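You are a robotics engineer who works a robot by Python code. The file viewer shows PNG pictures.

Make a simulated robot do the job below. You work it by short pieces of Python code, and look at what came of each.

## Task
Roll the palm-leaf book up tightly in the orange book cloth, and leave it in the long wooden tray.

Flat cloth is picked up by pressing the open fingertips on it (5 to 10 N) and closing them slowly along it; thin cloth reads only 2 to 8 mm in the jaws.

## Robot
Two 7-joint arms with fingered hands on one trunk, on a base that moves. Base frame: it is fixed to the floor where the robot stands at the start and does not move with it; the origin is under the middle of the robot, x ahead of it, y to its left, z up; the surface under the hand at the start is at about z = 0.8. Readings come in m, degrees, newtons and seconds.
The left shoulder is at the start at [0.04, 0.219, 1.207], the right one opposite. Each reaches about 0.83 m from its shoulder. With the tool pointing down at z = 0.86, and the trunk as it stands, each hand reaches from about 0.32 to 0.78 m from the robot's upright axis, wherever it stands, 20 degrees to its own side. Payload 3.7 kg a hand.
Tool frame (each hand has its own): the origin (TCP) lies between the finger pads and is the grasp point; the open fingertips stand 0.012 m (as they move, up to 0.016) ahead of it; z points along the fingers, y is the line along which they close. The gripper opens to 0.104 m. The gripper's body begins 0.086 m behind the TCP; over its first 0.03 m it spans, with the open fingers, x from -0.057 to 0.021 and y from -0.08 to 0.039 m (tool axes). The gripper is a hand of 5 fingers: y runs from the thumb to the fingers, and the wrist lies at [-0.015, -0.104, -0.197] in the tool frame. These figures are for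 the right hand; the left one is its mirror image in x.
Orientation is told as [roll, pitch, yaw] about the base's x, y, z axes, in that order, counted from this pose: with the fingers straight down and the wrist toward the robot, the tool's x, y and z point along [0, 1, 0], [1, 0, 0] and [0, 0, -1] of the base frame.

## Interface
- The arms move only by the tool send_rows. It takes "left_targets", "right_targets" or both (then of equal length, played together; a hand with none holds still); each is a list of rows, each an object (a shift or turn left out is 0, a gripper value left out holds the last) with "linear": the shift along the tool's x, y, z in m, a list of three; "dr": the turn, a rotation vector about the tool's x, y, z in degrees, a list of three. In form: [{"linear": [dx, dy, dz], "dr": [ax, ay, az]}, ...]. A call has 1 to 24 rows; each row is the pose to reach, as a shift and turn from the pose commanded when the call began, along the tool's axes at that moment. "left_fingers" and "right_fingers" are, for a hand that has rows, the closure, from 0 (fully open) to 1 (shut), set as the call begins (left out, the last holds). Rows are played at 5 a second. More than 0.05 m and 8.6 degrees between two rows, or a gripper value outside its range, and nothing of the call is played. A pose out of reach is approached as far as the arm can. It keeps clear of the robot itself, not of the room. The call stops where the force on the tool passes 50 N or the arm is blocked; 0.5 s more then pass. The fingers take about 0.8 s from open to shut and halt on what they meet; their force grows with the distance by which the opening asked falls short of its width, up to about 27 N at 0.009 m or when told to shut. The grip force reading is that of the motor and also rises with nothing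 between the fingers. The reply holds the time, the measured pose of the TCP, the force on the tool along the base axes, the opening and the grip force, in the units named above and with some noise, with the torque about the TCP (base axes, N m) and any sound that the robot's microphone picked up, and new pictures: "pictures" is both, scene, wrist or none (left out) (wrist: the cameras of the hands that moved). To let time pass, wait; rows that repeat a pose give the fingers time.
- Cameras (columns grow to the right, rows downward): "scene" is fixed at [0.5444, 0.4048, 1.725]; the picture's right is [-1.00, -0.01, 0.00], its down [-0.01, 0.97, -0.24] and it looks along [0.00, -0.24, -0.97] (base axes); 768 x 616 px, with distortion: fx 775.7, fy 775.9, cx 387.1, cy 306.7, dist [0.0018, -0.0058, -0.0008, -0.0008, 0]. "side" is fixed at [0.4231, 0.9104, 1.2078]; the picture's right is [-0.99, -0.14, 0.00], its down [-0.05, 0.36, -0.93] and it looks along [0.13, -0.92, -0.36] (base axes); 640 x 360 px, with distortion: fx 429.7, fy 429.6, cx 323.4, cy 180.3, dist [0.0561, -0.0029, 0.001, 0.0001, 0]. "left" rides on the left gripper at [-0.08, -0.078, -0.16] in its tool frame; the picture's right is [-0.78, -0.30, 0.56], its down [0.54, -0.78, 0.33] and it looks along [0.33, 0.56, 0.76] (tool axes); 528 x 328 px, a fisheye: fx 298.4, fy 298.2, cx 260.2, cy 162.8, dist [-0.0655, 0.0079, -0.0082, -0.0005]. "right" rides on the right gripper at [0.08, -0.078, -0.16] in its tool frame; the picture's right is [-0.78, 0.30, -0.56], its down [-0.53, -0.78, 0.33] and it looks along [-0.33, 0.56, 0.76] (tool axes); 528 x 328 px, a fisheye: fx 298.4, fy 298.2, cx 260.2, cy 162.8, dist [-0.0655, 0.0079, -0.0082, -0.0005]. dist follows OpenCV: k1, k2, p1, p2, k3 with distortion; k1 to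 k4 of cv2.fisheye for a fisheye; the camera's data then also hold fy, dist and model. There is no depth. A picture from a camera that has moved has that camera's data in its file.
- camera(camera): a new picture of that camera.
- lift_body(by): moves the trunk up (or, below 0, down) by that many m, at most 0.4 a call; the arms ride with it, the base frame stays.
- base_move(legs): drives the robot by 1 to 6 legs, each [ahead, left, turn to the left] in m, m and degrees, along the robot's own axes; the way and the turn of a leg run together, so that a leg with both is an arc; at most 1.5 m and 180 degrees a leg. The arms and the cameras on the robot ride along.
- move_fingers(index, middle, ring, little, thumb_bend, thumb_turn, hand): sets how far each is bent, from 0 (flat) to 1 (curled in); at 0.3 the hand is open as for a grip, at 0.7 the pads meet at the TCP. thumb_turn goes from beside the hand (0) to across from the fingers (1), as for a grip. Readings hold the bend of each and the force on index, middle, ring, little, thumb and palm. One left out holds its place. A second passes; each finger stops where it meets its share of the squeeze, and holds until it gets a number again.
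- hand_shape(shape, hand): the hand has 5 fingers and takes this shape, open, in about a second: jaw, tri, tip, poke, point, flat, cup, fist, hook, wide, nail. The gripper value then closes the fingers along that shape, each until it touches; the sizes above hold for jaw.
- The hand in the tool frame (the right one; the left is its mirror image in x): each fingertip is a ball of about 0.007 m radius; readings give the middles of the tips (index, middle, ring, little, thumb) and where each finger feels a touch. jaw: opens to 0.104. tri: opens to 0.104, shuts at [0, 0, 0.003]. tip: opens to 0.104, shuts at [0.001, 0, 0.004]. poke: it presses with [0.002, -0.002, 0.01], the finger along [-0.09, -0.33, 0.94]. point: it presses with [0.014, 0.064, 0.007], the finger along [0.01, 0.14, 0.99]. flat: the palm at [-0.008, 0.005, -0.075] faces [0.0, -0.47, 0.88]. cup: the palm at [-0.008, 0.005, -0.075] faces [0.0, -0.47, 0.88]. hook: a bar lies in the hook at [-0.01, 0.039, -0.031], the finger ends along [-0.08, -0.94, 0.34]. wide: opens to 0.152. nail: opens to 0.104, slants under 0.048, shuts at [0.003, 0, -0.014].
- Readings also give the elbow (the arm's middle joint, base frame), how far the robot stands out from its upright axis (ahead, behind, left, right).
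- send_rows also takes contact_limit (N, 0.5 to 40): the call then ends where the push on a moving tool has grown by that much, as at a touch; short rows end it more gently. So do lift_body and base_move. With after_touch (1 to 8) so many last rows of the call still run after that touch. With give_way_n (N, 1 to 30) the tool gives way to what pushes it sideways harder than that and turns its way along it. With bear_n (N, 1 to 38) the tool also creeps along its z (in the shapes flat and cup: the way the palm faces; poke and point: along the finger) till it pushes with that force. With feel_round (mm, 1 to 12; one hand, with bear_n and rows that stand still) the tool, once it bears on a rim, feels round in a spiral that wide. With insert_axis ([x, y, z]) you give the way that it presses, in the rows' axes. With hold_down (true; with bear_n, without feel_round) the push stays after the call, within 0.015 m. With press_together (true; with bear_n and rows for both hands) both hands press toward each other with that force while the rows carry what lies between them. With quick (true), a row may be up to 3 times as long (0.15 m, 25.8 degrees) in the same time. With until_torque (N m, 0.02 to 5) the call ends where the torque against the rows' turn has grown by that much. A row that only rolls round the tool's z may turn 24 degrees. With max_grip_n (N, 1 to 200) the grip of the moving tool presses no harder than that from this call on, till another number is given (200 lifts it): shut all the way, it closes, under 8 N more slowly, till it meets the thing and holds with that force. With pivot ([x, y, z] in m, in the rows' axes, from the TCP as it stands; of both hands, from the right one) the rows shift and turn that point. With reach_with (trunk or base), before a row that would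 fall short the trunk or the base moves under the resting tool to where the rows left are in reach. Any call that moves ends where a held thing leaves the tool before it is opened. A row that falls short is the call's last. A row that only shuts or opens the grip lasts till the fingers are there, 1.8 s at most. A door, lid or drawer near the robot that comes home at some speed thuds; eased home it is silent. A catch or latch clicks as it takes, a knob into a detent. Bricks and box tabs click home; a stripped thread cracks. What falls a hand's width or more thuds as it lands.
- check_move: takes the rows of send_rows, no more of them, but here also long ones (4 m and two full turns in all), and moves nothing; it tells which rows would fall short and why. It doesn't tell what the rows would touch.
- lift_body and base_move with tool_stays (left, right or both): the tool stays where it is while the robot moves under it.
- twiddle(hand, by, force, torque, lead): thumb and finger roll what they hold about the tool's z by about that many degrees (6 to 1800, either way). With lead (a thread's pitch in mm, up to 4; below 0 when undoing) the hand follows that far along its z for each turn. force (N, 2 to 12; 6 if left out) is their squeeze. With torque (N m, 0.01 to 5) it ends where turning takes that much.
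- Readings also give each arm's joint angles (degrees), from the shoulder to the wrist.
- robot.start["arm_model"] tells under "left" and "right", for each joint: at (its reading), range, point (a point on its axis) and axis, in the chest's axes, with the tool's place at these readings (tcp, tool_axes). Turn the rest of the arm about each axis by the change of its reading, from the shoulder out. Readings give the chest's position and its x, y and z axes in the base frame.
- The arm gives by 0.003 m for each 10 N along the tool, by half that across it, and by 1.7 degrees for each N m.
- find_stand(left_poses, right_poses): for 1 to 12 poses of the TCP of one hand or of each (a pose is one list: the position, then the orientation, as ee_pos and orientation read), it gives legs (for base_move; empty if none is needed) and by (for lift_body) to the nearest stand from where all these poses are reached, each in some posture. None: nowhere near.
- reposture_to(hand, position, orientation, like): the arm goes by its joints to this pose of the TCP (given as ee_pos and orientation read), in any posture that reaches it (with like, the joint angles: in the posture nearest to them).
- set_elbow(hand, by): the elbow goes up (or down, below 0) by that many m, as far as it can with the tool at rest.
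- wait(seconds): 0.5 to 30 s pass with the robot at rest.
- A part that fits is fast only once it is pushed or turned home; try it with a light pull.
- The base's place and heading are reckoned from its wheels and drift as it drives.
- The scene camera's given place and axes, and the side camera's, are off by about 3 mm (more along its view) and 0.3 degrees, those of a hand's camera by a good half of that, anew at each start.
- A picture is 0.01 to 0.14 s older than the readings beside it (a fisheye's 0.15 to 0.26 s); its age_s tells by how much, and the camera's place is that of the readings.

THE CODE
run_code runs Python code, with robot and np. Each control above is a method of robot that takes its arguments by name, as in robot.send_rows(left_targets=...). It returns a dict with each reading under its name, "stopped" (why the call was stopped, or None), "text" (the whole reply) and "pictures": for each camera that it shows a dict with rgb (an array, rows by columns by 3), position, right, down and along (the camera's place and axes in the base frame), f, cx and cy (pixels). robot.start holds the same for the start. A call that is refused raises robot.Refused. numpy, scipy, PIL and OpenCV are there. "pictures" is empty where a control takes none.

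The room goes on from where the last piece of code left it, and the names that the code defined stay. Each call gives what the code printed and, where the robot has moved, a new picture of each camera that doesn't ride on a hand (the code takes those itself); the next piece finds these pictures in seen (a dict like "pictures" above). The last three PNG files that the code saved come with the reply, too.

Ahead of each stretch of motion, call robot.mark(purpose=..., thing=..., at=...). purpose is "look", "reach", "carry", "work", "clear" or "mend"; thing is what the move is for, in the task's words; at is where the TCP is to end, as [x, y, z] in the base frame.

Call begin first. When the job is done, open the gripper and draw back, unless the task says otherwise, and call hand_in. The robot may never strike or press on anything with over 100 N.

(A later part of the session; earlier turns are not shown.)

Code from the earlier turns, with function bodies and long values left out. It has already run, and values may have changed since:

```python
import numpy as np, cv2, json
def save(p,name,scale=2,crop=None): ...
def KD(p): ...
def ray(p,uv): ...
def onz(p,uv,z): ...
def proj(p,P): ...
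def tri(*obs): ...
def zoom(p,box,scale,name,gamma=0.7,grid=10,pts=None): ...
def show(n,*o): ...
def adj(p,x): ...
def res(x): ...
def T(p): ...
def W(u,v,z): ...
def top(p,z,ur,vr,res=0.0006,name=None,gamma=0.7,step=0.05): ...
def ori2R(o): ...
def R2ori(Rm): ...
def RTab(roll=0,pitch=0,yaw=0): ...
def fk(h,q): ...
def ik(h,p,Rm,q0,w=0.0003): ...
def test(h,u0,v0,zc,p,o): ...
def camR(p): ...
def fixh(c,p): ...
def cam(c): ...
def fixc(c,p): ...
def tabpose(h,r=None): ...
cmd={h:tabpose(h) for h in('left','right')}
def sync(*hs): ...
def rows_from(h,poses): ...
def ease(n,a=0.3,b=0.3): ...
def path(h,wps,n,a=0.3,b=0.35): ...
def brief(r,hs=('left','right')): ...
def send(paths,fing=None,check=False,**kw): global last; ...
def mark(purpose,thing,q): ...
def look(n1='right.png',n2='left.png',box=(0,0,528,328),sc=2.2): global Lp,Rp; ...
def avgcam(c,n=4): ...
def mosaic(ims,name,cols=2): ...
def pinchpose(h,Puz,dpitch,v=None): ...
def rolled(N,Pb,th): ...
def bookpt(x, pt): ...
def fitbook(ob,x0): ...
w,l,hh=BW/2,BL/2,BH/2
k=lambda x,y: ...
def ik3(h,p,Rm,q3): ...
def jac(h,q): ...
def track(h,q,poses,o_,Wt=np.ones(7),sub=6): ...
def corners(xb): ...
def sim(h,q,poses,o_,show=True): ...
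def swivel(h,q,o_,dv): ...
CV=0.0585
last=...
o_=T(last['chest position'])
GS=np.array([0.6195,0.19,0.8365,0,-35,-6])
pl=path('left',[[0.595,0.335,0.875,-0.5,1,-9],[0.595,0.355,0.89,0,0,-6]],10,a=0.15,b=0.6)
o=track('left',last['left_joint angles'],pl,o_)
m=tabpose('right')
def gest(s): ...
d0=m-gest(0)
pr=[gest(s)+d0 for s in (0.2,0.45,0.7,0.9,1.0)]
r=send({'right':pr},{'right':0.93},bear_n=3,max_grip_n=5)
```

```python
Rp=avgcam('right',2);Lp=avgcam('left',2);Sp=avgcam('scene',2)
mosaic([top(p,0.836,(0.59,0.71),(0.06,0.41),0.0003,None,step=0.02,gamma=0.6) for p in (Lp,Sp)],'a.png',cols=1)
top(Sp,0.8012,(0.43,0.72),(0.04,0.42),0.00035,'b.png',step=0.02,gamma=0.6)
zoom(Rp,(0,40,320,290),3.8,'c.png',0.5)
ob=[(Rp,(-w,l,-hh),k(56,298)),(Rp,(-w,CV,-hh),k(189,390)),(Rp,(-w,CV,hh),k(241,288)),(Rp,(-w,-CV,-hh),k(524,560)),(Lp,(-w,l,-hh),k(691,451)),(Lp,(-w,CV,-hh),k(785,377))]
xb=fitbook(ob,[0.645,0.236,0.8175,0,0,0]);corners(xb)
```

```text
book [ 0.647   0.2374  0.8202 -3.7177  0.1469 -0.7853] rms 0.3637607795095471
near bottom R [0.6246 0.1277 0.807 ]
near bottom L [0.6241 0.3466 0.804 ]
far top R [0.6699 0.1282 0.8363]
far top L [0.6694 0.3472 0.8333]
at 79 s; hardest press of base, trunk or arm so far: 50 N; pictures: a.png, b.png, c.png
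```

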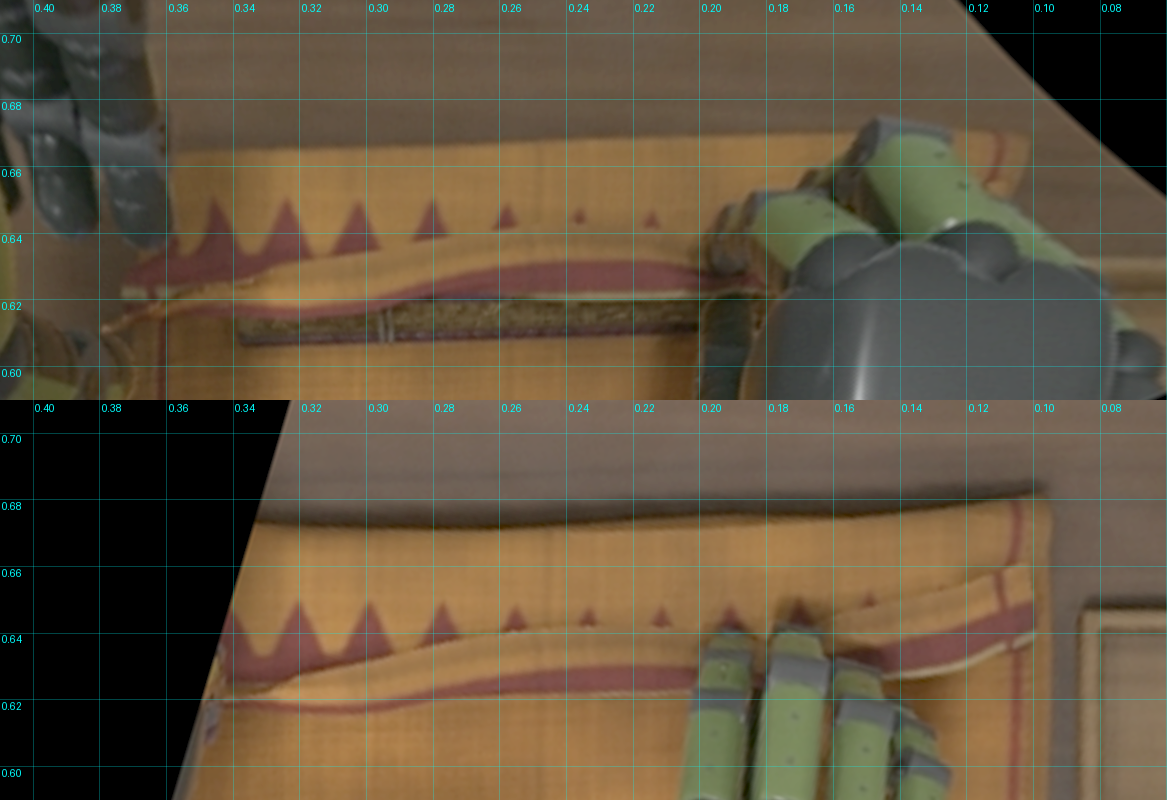

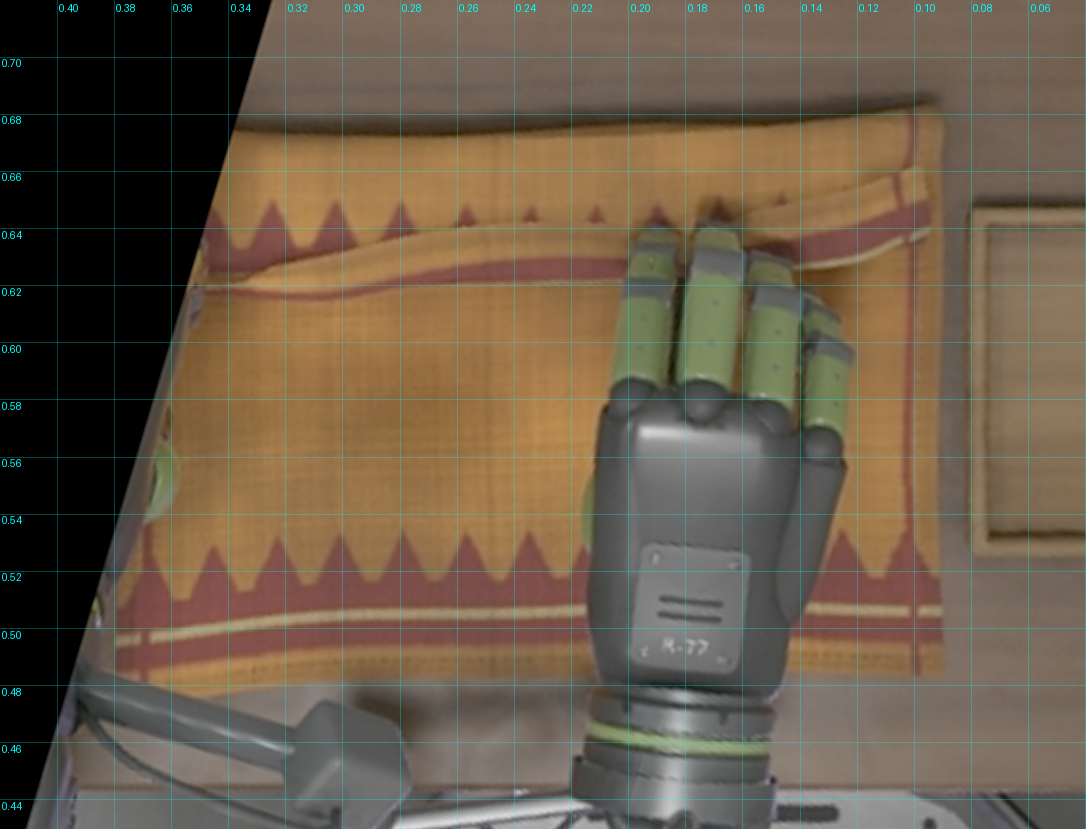

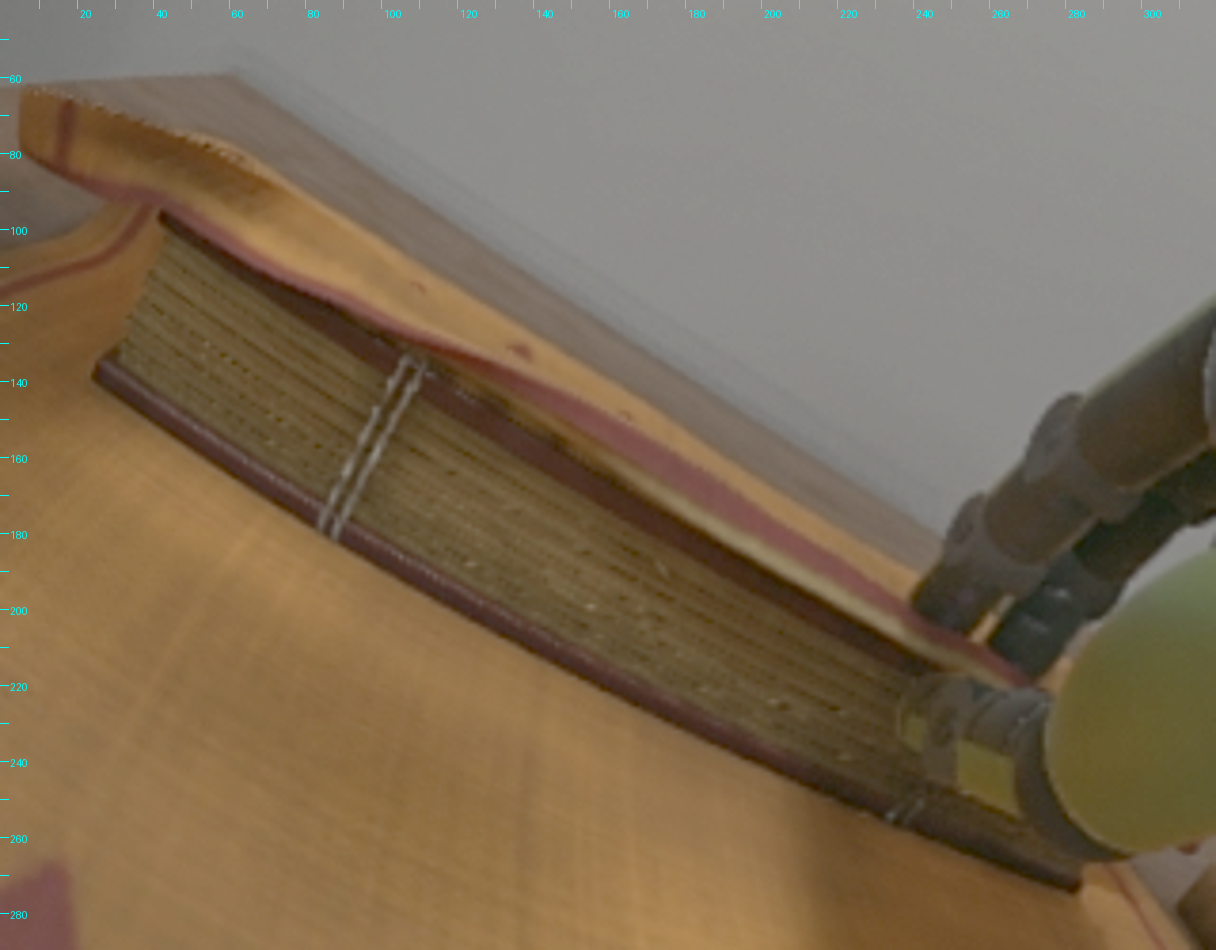

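```python
sync('right')
A=np.array([0.620,0.192,0.8455,0,-15,-1])
mark('mend','hem of the orange book cloth',A+[-0.028,0,-0.004,0,0,0])
r=send({'right':path('right',[[0.6205,0.190,0.8435,0,-32,-3.5],A],7,a=0.25,b=0.3)},{'right':0.8})
sync('right');c=cmd['right']
r=send({'right':[c+[0,0,-0.001,0,0,0]]*2},bear_n=2)
print(r['right_fingertips'],r['right_torque'])
Lp=cam('left');Sp=cam('scene');Rp=cam('right')
mosaic([top(p,0.836,(0.59,0.71),(0.06,0.41),0.0003,None,step=0.02,gamma=0.6) for p in (Lp,Sp,Rp)],'a.png',cols=1)
```

```text
t 82.0 stopped None
right pose [  0.6214   0.1929   0.8444   0.1    -15.4     -1.2   ] F [-0.4 -0.2 -0.8] w 0.0193 gf 0.0 ff [0.0, 0.1, 0.1, 0.1, 0.0, 0.1] 
   q [26.5, -0.3, -52.3, 93.6, -21.0, -78.3, 54.2] elbow [ 0.303 -0.05   0.929]
["right joints allow a turn about the tool's z of: [20.0, -190.0]", 'hardest press of base, trunk or arm so far: 50 N', 'stops so far: 1']
t 82.8 stopped None
right pose [  0.62     0.1922   0.8439   0.1    -15.5     -1.2   ] F [0.3 0.6 2.6] w 0.0194 gf 0.0 ff [0.1, 0.0, 0.1, 0.0, 0.0, 0.1] 
   q [26.5, -0.3, -52.3, 93.4, -21.2, -78.0, 54.4] elbow [ 0.302 -0.054  0.93 ]
["right joints allow a turn about the tool's z of: [20.0, -190.0]", 'hardest press of base, trunk or arm so far: 50 N', 'stops so far: 1']
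[[0.0058, 0.0177, 0.0036], [-0.0115, 0.0169, 0.0044], [-0.0279, 0.018, -0.0007], [-0.0417, 0.0198, -0.0122], [0.0002, -0.0178, 0.0035]] [-0.03, -0.02, 0.01]
at 83 s; hardest press of base, trunk or arm so far: 50 N; pictures: scene, side, a.png
```

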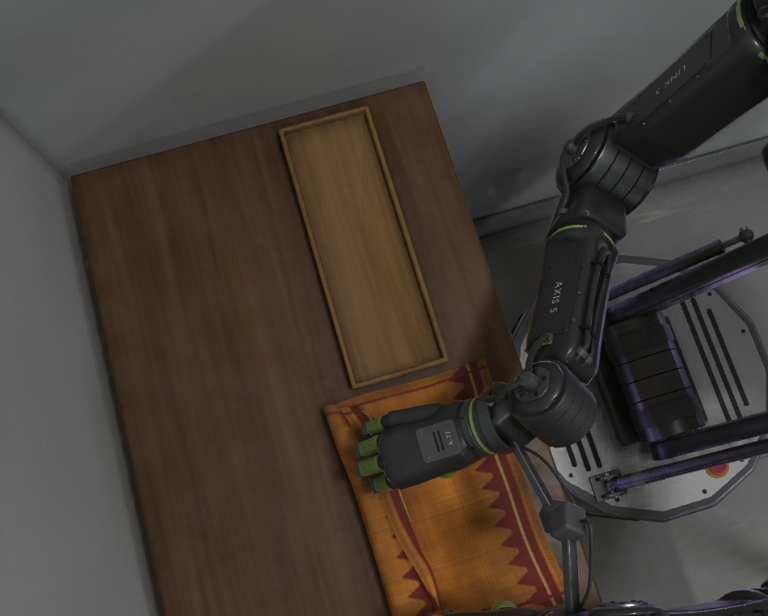

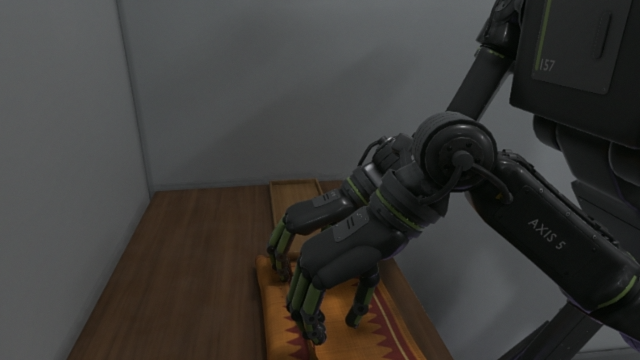

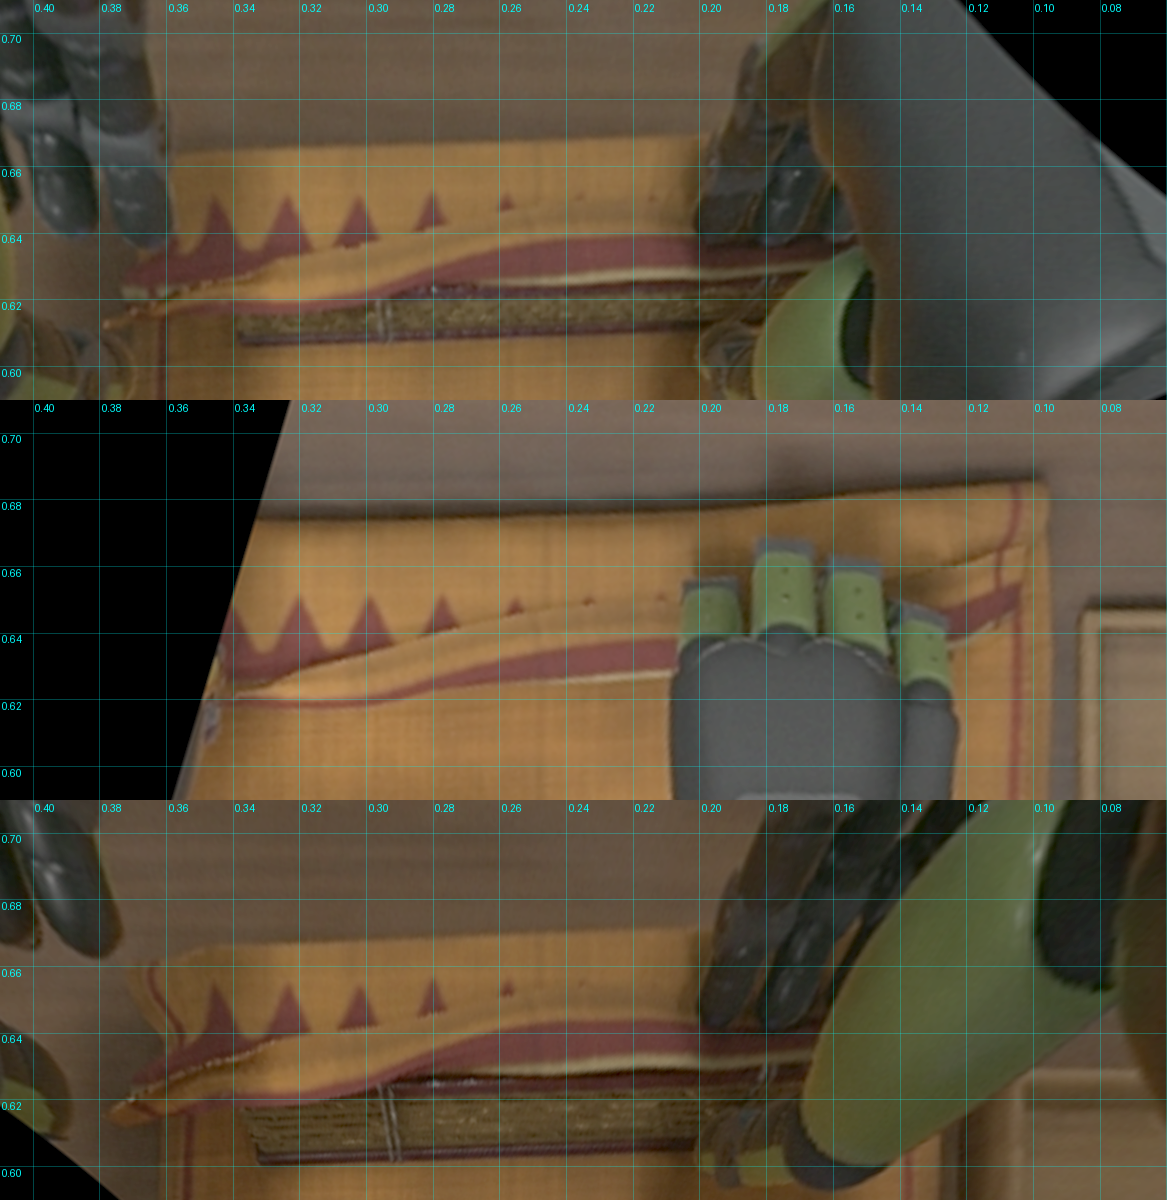

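```python
sync('right');c=cmd['right']
r=send({'right':[c+[-d,0,0,0,0,0] for d in (0.002,0.006,0.011,0.015,0.017)]},bear_n=2)
def strip(z=0.836,ur=(0.58,0.70),name='a.png'):
    global Lp,Sp,Rp
    Lp=cam('left');Sp=cam('scene');Rp=cam('right')
    mosaic([top(p,z,ur,(0.06,0.41),0.0003,None,step=0.02,gamma=0.6) for p in (Lp,Sp,Rp)],name,cols=1)
strip();zoom(Rp,(0,40,320,290),3.8,'c.png',0.5)
```

```text
t 84.3 stopped None
right pose [  0.6039   0.1925   0.8425   0.3    -15.6     -0.9   ] F [ 1.2 -0.2  4.2] w 0.0211 gf 0.0 ff [0.0, 0.1, 0.1, 0.0, 0.0, 0.1] 
   q [24.3, 0.4, -53.3, 96.5, -22.7, -79.3, 54.7] elbow [ 0.29  -0.056  0.924]
["right joints allow a turn about the tool's z of: [20.0, -230.0]", 'hardest press of base, trunk or arm so far: 50 N', 'stops so far: 1']
at 84 s; hardest press of base, trunk or arm so far: 50 N; pictures: scene, side, a.png, c.png
```

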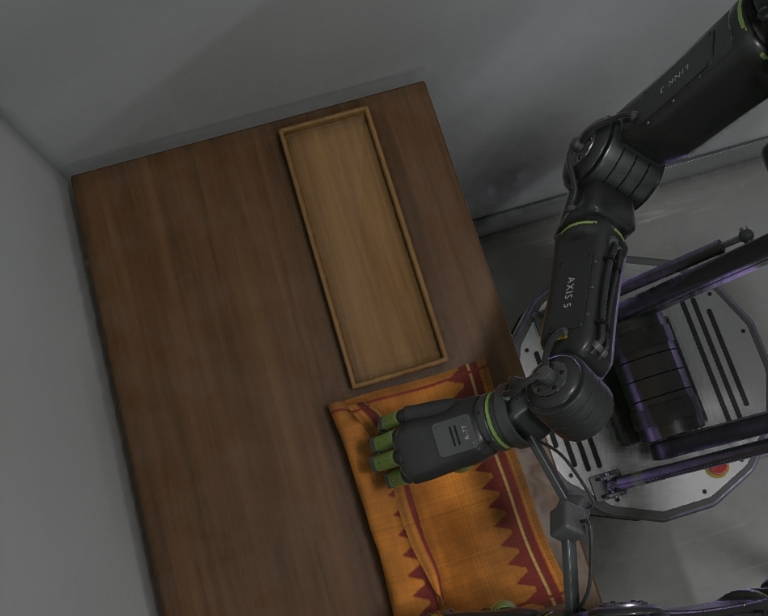

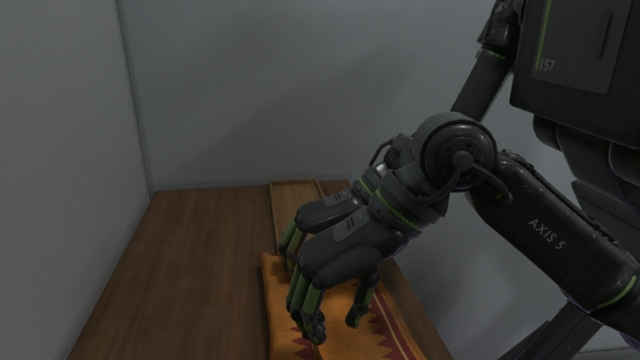

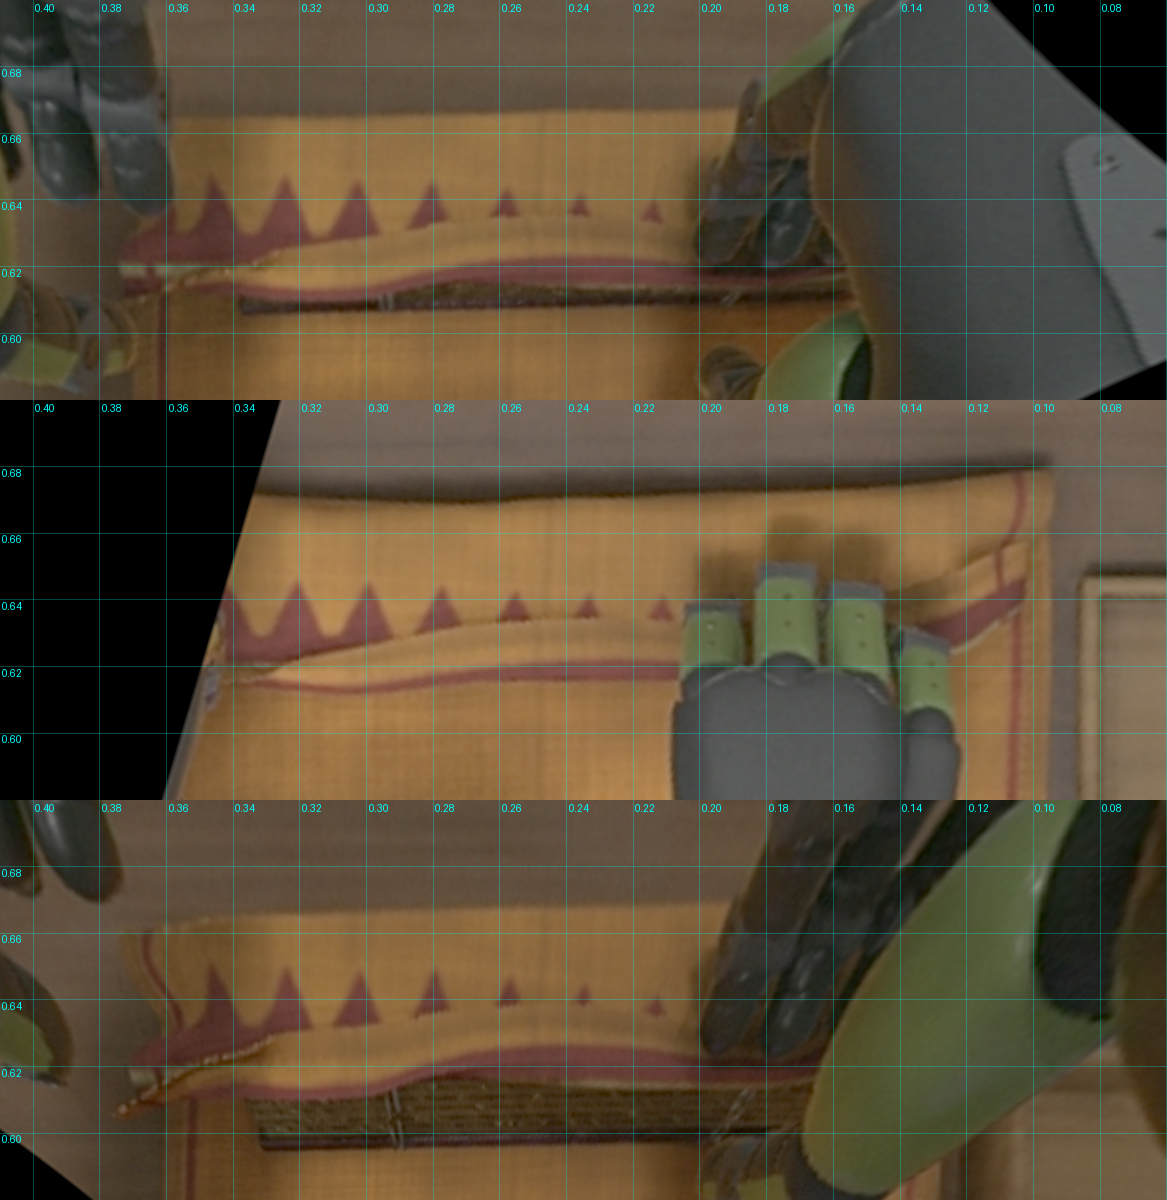

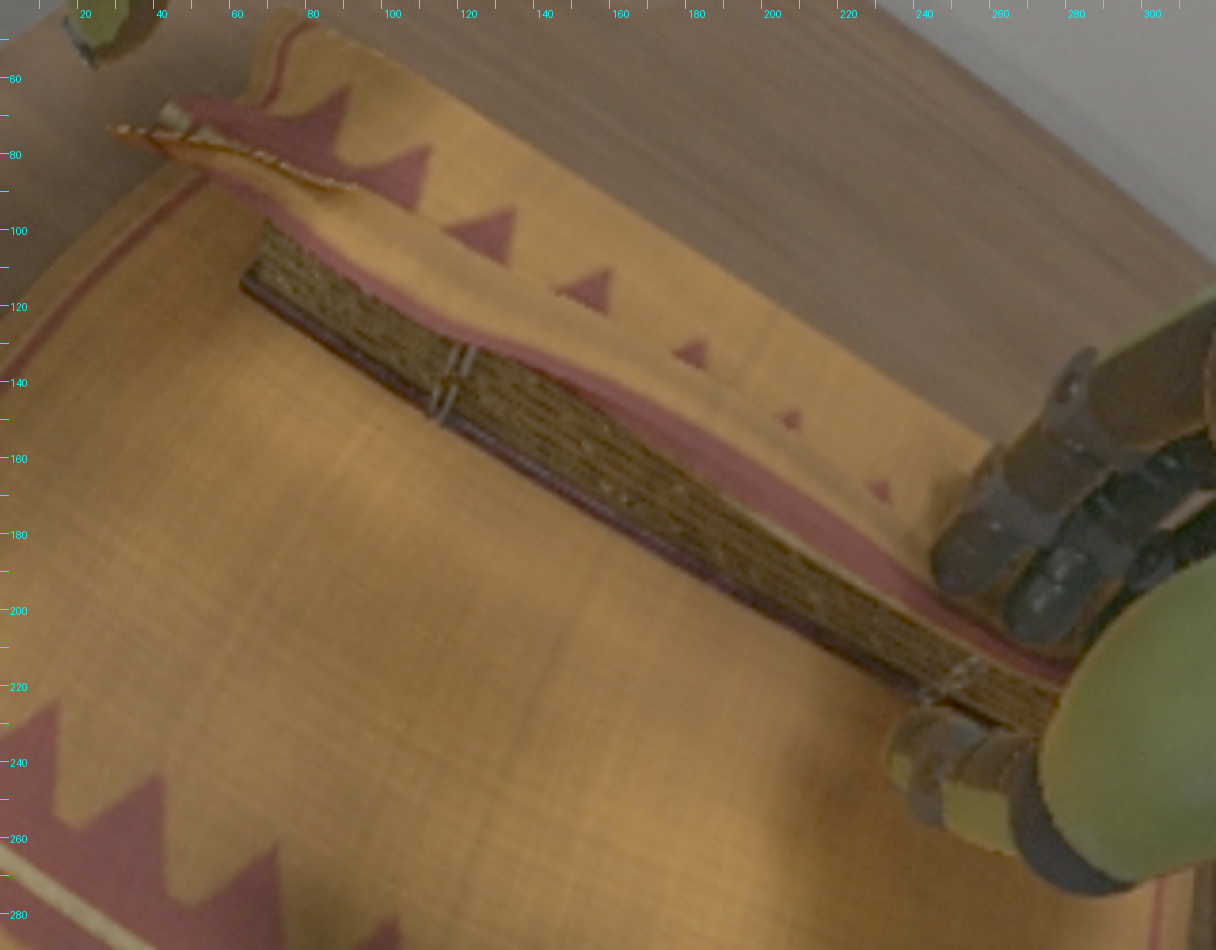

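```python
sync();o_=T(last['chest position'])
IDX=np.array([-0.0055,0.0182,0.0036])
def idxpose(F,o): return np.r_[np.array(F)-ori2R(o)@IDX,o]
OL=[4,0,-12]
PS=idxpose((0.640,0.352,0.8445),OL)
sweep=[idxpose(F,OL) for F in [(0.626,0.335,0.8435),(0.622,0.30,0.8435),(0.622,0.22,0.8435),(0.623,0.15,0.8435),(0.624,0.11,0.842)]]
RA=np.array([0.53,-0.02,0.865,0,0,4])
c=cmd['right']
pr=path('right',[c+[0,0,0.012,0,1,0],[0.575,0.11,0.868,0,-7,2],RA],12,a=0.25,b=0.35)
pl=path('left',[PS+[-0.002,0,0.028,0,0,0],PS],12,a=0.6,b=0.4)
q=sim('left',last['left_joint angles'],[PS]+sweep+[(0.55,0.25,0.87,0,0,-8),(0.515,0.345,0.812,0,0,-6)],o_)
q=sim('right',last['right_joint angles'],[RA,(0.515,0.135,0.812,0,0,4)],o_)
send({'right':np.vstack([pr[1::2],[RA]*5]),'left':np.vstack([pl[1::2],sweep])},check=True)
```

```text
left [  0.623   0.361   0.848   4.      0.    -12.   ] q [ 18.  16. -11. 106.  15. -82.   2.] elbow [0.265 0.451 0.92 ]
   left [  0.609   0.344   0.847   4.      0.    -12.   ] q [ 16.  14. -12. 109.  13. -83.   4.] elbow [0.256 0.444 0.915]
   left [  0.605   0.309   0.847   4.      0.    -12.   ] q [ 16.  11. -16. 109.   8. -85.   6.] elbow [0.259 0.424 0.912]
   left [  0.605   0.229   0.847   4.      0.    -12.   ] q [ 19.   2. -24. 105.  -2. -86.  12.] elbow [0.272 0.374 0.912]
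   left [  0.606   0.159   0.847   4.      0.    -12.   ] q [ 21.  -5. -31.  99.  -9. -86.  17.] elbow [0.284 0.329 0.919]
   left [  0.607   0.119   0.846   4.      0.    -12.   ] q [ 23. -10. -34.  93. -12. -85.  20.] elbow [0.29  0.303 0.927]
   left [ 0.55  0.25  0.87  0.    0.   -8.  ] q [ 11.   4. -21. 120.  -1. -93.  15.] elbow [0.233 0.385 0.899]
   left [ 0.515  0.345  0.812  0.     0.    -6.   ] q [ -4.  15.  -9. 123.   9. -80.  11.] elbow [0.152 0.45  0.899]
   right [ 0.53  -0.02   0.865  0.     0.     4.   ] q [ 14.  33. -30. 127.  15. -88.  38.] elbow [ 0.237 -0.233  0.945]
   right [0.515 0.135 0.812 0.    0.    4.   ] q [ 17.  11. -50. 113.  -7. -90.  47.] elbow [ 0.256 -0.114  0.907]
right max step 0.054720226542282834 4.6265321767771965
left max step 0.08000000000000002 3.395750275374999
every row is in reach
left fingertips at the last pose, as now bent (base frame): [[0.562, 0.291, 0.841], [0.562, 0.308, 0.842], [0.56, 0.324, 0.848], [0.56, 0.338, 0.861], [0.526, 0.293, 0.843]]
right fingertips at the last pose, as now bent (base frame): [[0.526, 0.153, 0.86], [0.531, 0.137, 0.861], [0.539, 0.121, 0.865], [0.546, 0.109, 0.877], [0.495, 0.134, 0.862]]
at 84 s; hardest press of base, trunk or arm so far: 50 N; pictures: scene, side
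```

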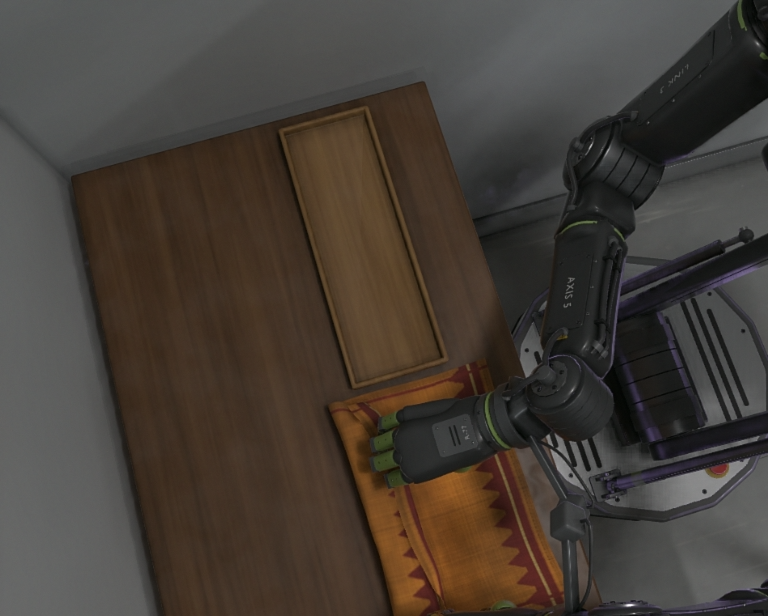

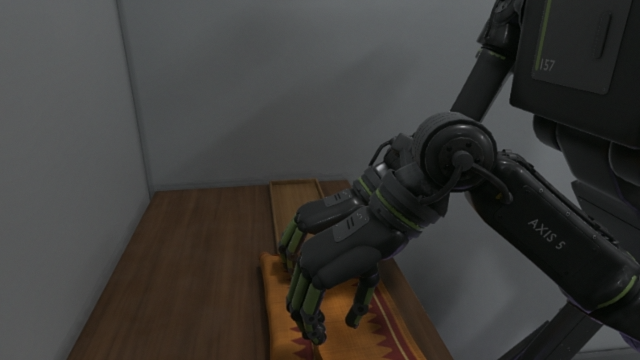

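```python
RA=np.array([0.535,0.045,0.862,0,0,4])
pr=path('right',[c+[0,0,0.011,0,1,0],[0.575,0.13,0.864,0,-7,2],RA],10,a=0.25,b=0.35)
pl=path('left',[PS+[-0.002,0,0.024,0,0,0],PS],10,a=0.6,b=0.4)
mark('mend','hem of the orange book cloth',PS)
r=send({'right':pr,'left':pl})
strip();zoom(Lp,(200,20,528,300),3.6,'c.png',0.5)
```

```text
t 87.5 stopped None
right pose [ 0.5368  0.0459  0.8618 -0.1     0.2     4.1   ] F [ 0.2  0.6 -0.5] w 0.0203 gf 0.1 ff [0.1, 0.0, 0.0, 0.0, 0.0, 0.0] 
   q [19.7, 22.6, -39.7, 122.2, 7.3, -92.7, 41.3] elbow [ 0.265 -0.18   0.93 ]
left pose [  0.6229   0.3593   0.8484   3.9     -0.2    -11.7   ] F [ 0.1 -0.6 -0.6] w 0.0216 gf 0.1 ff [0.0, 0.0, 0.1, 0.0, 0.0, 0.0] 
   q [17.0, 15.8, -10.4, 106.5, 14.5, -82.6, 2.6] elbow [0.265 0.453 0.92 ]
["left joints allow a turn about the tool's z of: [190.0, -80.0]", "right joints allow a turn about the tool's z of: [50.0, -240.0]", 'hardest press of base, trunk or arm so far: 50 N', 'stops so far: 1']
at 88 s; hardest press of base, trunk or arm so far: 50 N; pictures: scene, side, a.png, c.png
```

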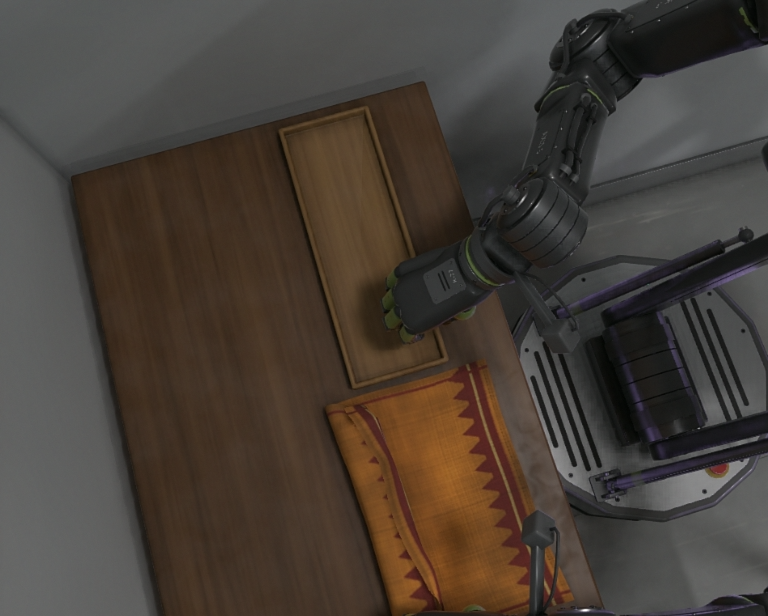

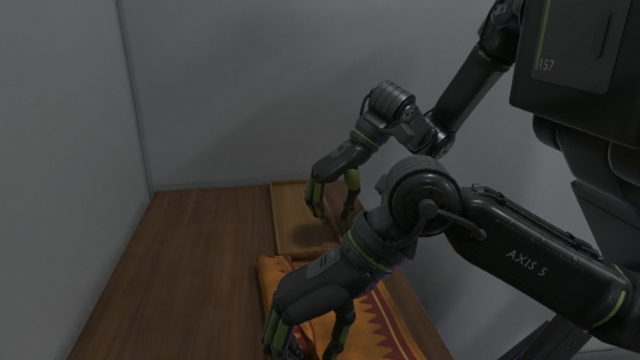

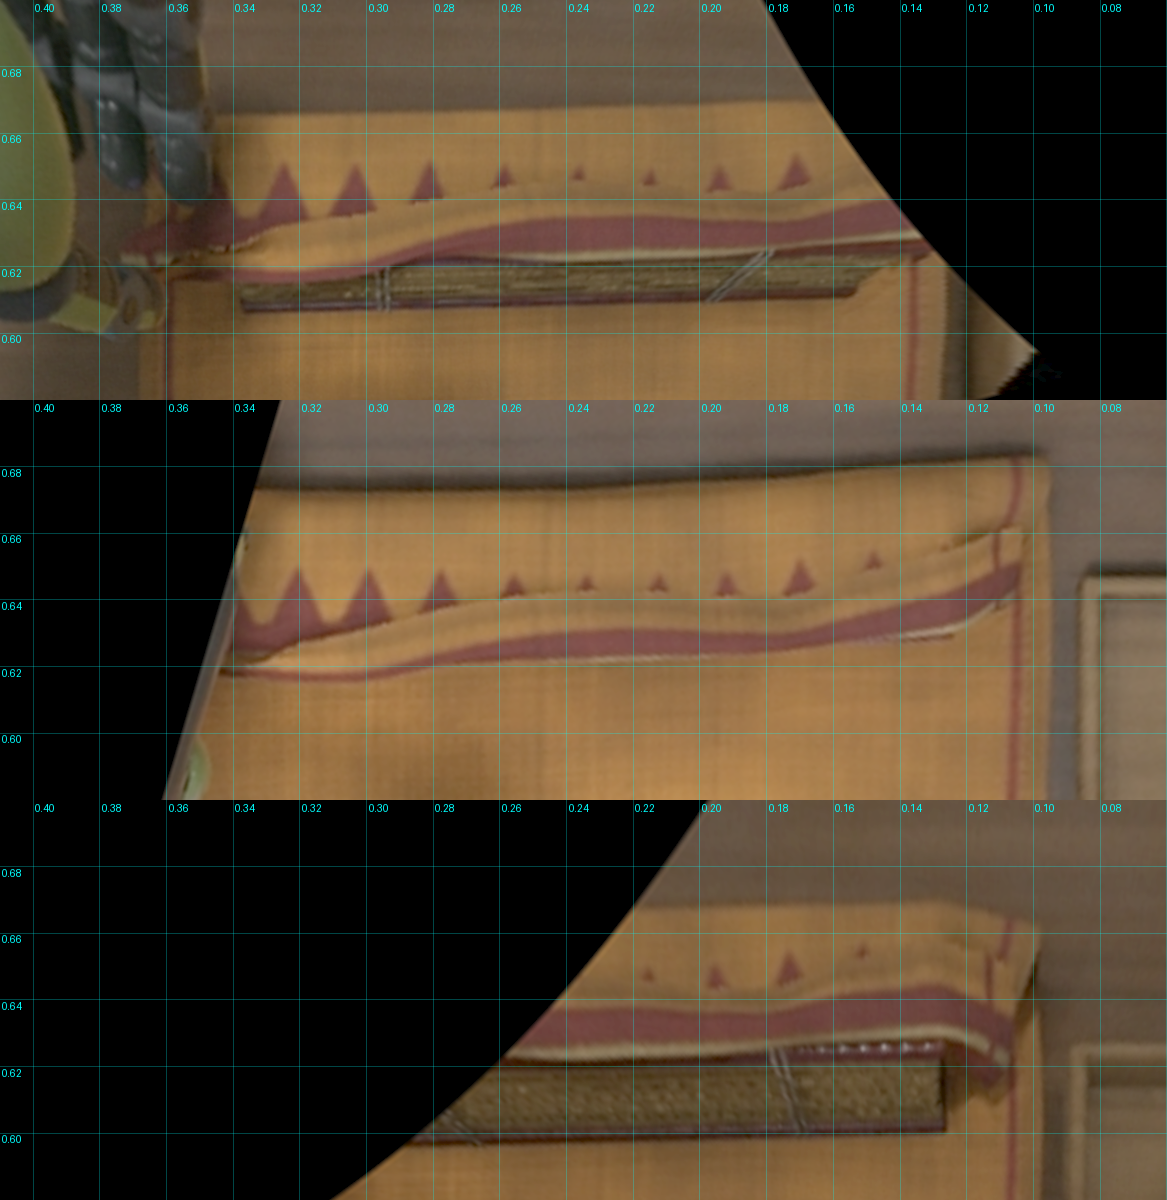

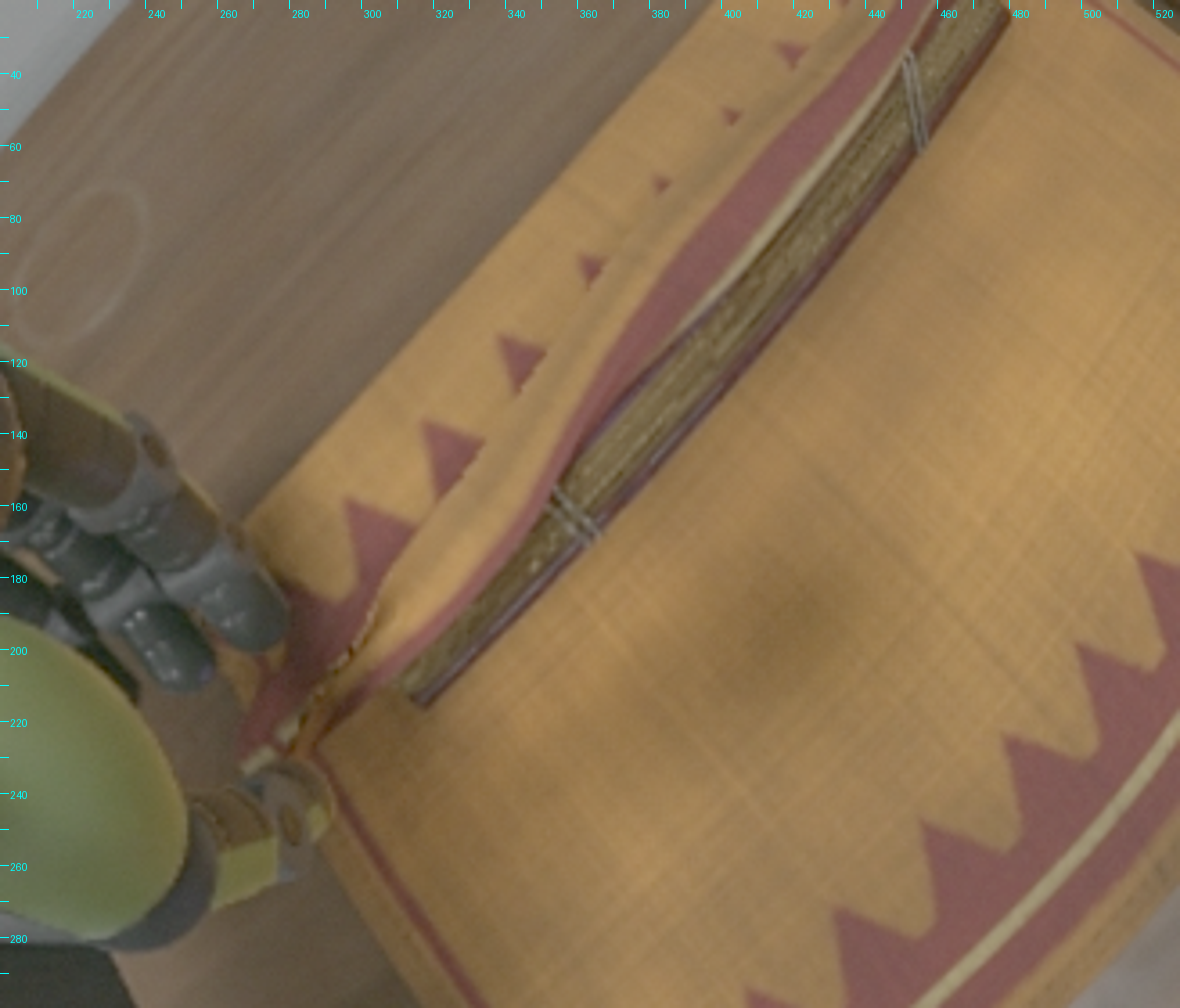

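```python
sync('left');OL=[4,0,-9]
pl=path('left',[idxpose(F,OL) for F in [(0.629,0.346,0.8428),(0.617,0.336,0.8412),(0.615,0.315,0.841),(0.6165,0.262,0.841)]],11,a=0.2,b=0.2)
mark('mend','hem of the orange book cloth',pl[-1])
r=send({'left':pl})
strip();zoom(Lp,(200,20,528,300),3.6,'c.png',0.5)
```

```text
t 90.2 stopped None
left pose [ 0.6004  0.271   0.8476  4.4    -0.2    -8.9   ] F [-0.9  2.4  6.6] w 0.021 gf 0.1 ff [2.1, 0.0, 0.1, 0.0, 0.0, 0.1] 
   q [18.3, 11.2, -25.1, 109.3, 3.0, -86.6, 18.0] elbow [0.269 0.421 0.917]
["left joints allow a turn about the tool's z of: [210.0, -60.0]", 'hardest press of base, trunk or arm so far: 50 N', 'stops so far: 1']
at 90 s; hardest press of base, trunk or arm so far: 50 N; pictures: scene, side, a.png, c.png
```

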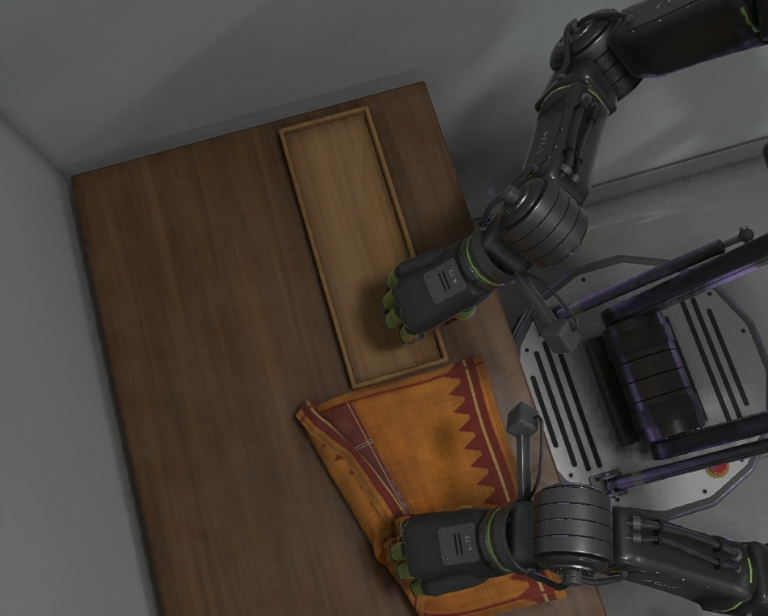

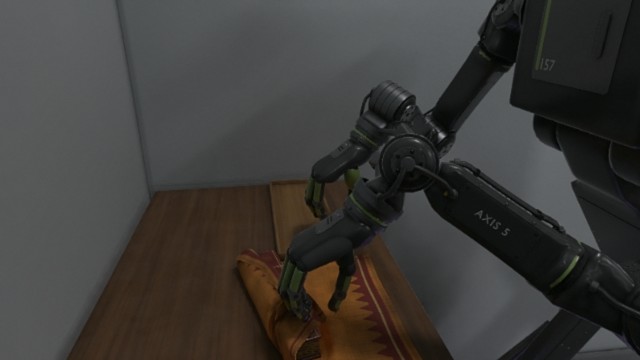

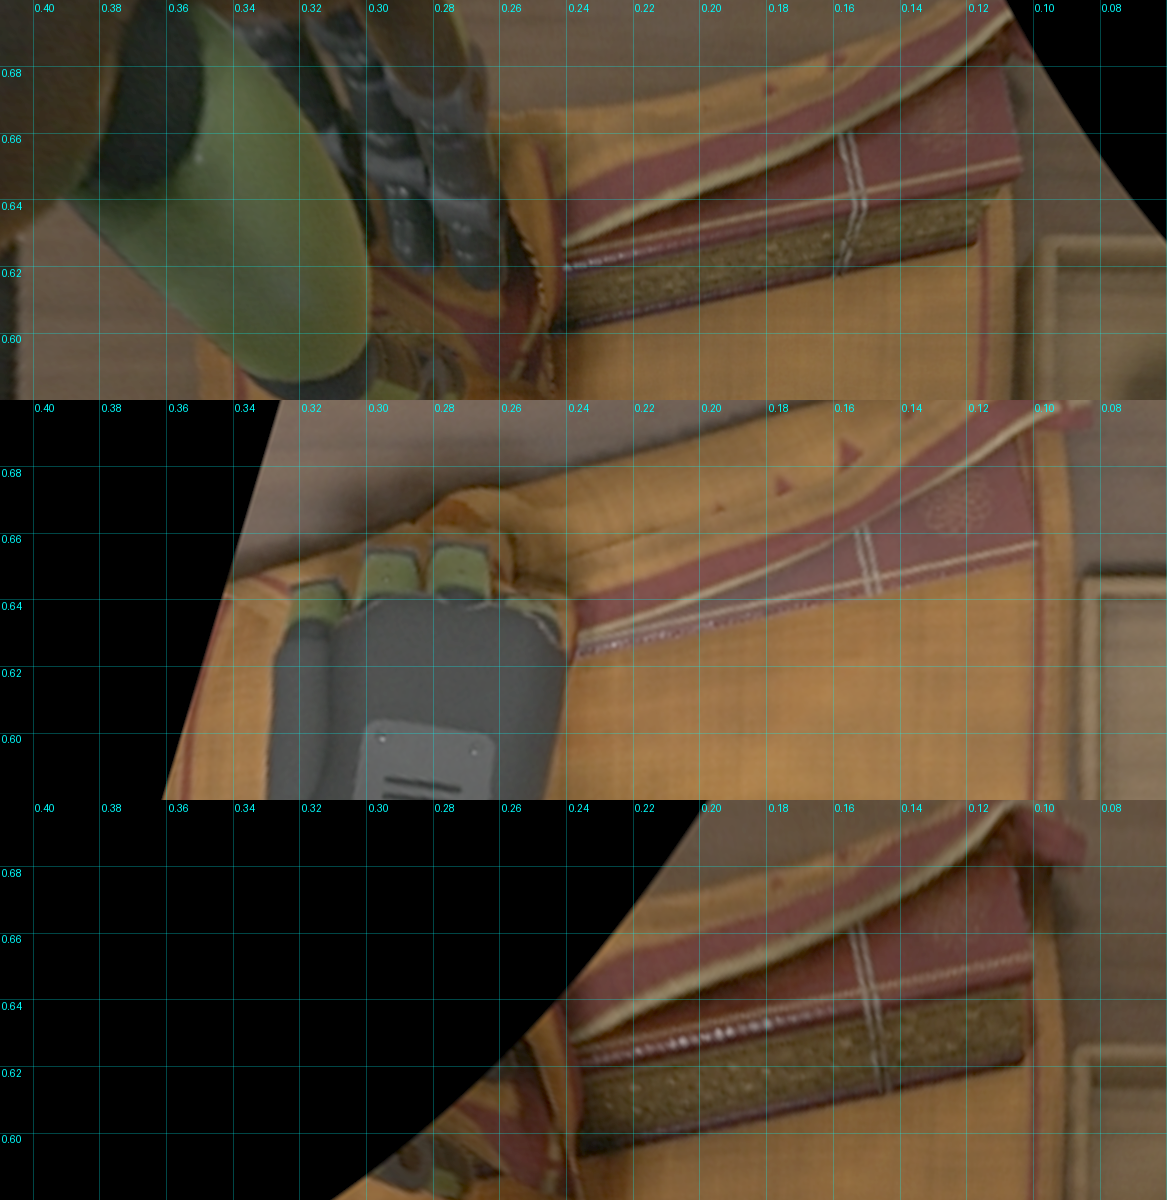

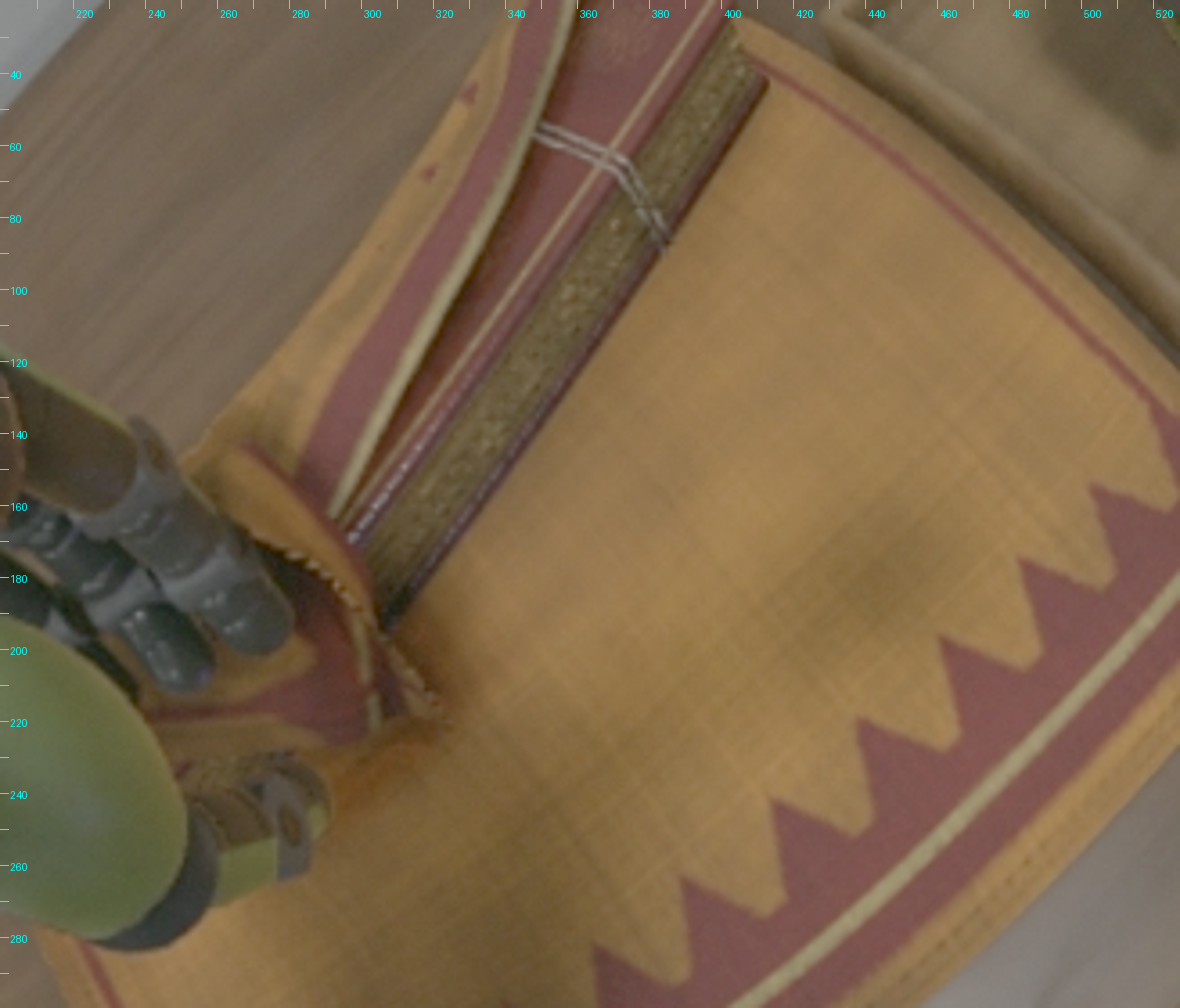

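```python
sync('left');c=cmd['left']
pl=[c+[0.044*s,0.030*s,0.0012,0,0,8*s] for s in ease(8,0.3,0.3)]
mark('mend','orange book cloth',pl[-1])
r=send({'left':pl},bear_n=2)
def overview(ur=(0.44,0.80),z=0.8012,name='a.png'):
    global Lp,Sp,Rp
    Lp=cam('left');Sp=cam('scene');Rp=cam('right')
    top(Sp,z,ur,(0.03,0.45),0.0004,name,step=0.02,gamma=0.6)
overview();zoom(Lp,(160,0,528,328),3.2,'c.png',0.5)
```

```text
t 92.5 stopped None
left pose [ 0.6434  0.3003  0.848   3.8     0.3    -1.2   ] F [-0.2  0.1 -0.6] w 0.0228 gf 0.0 ff [0.0, 0.0, 0.0, 0.0, 0.0, 0.0] 
   q [23.4, 10.2, -21.6, 100.7, 1.8, -85.5, 20.4] elbow [0.298 0.417 0.924]
["left joints allow a turn about the tool's z of: [150.0, -80.0]", 'hardest press of base, trunk or arm so far: 50 N', 'stops so far: 1']
at 93 s; hardest press of base, trunk or arm so far: 50 N; pictures: scene, side, a.png, c.png
```

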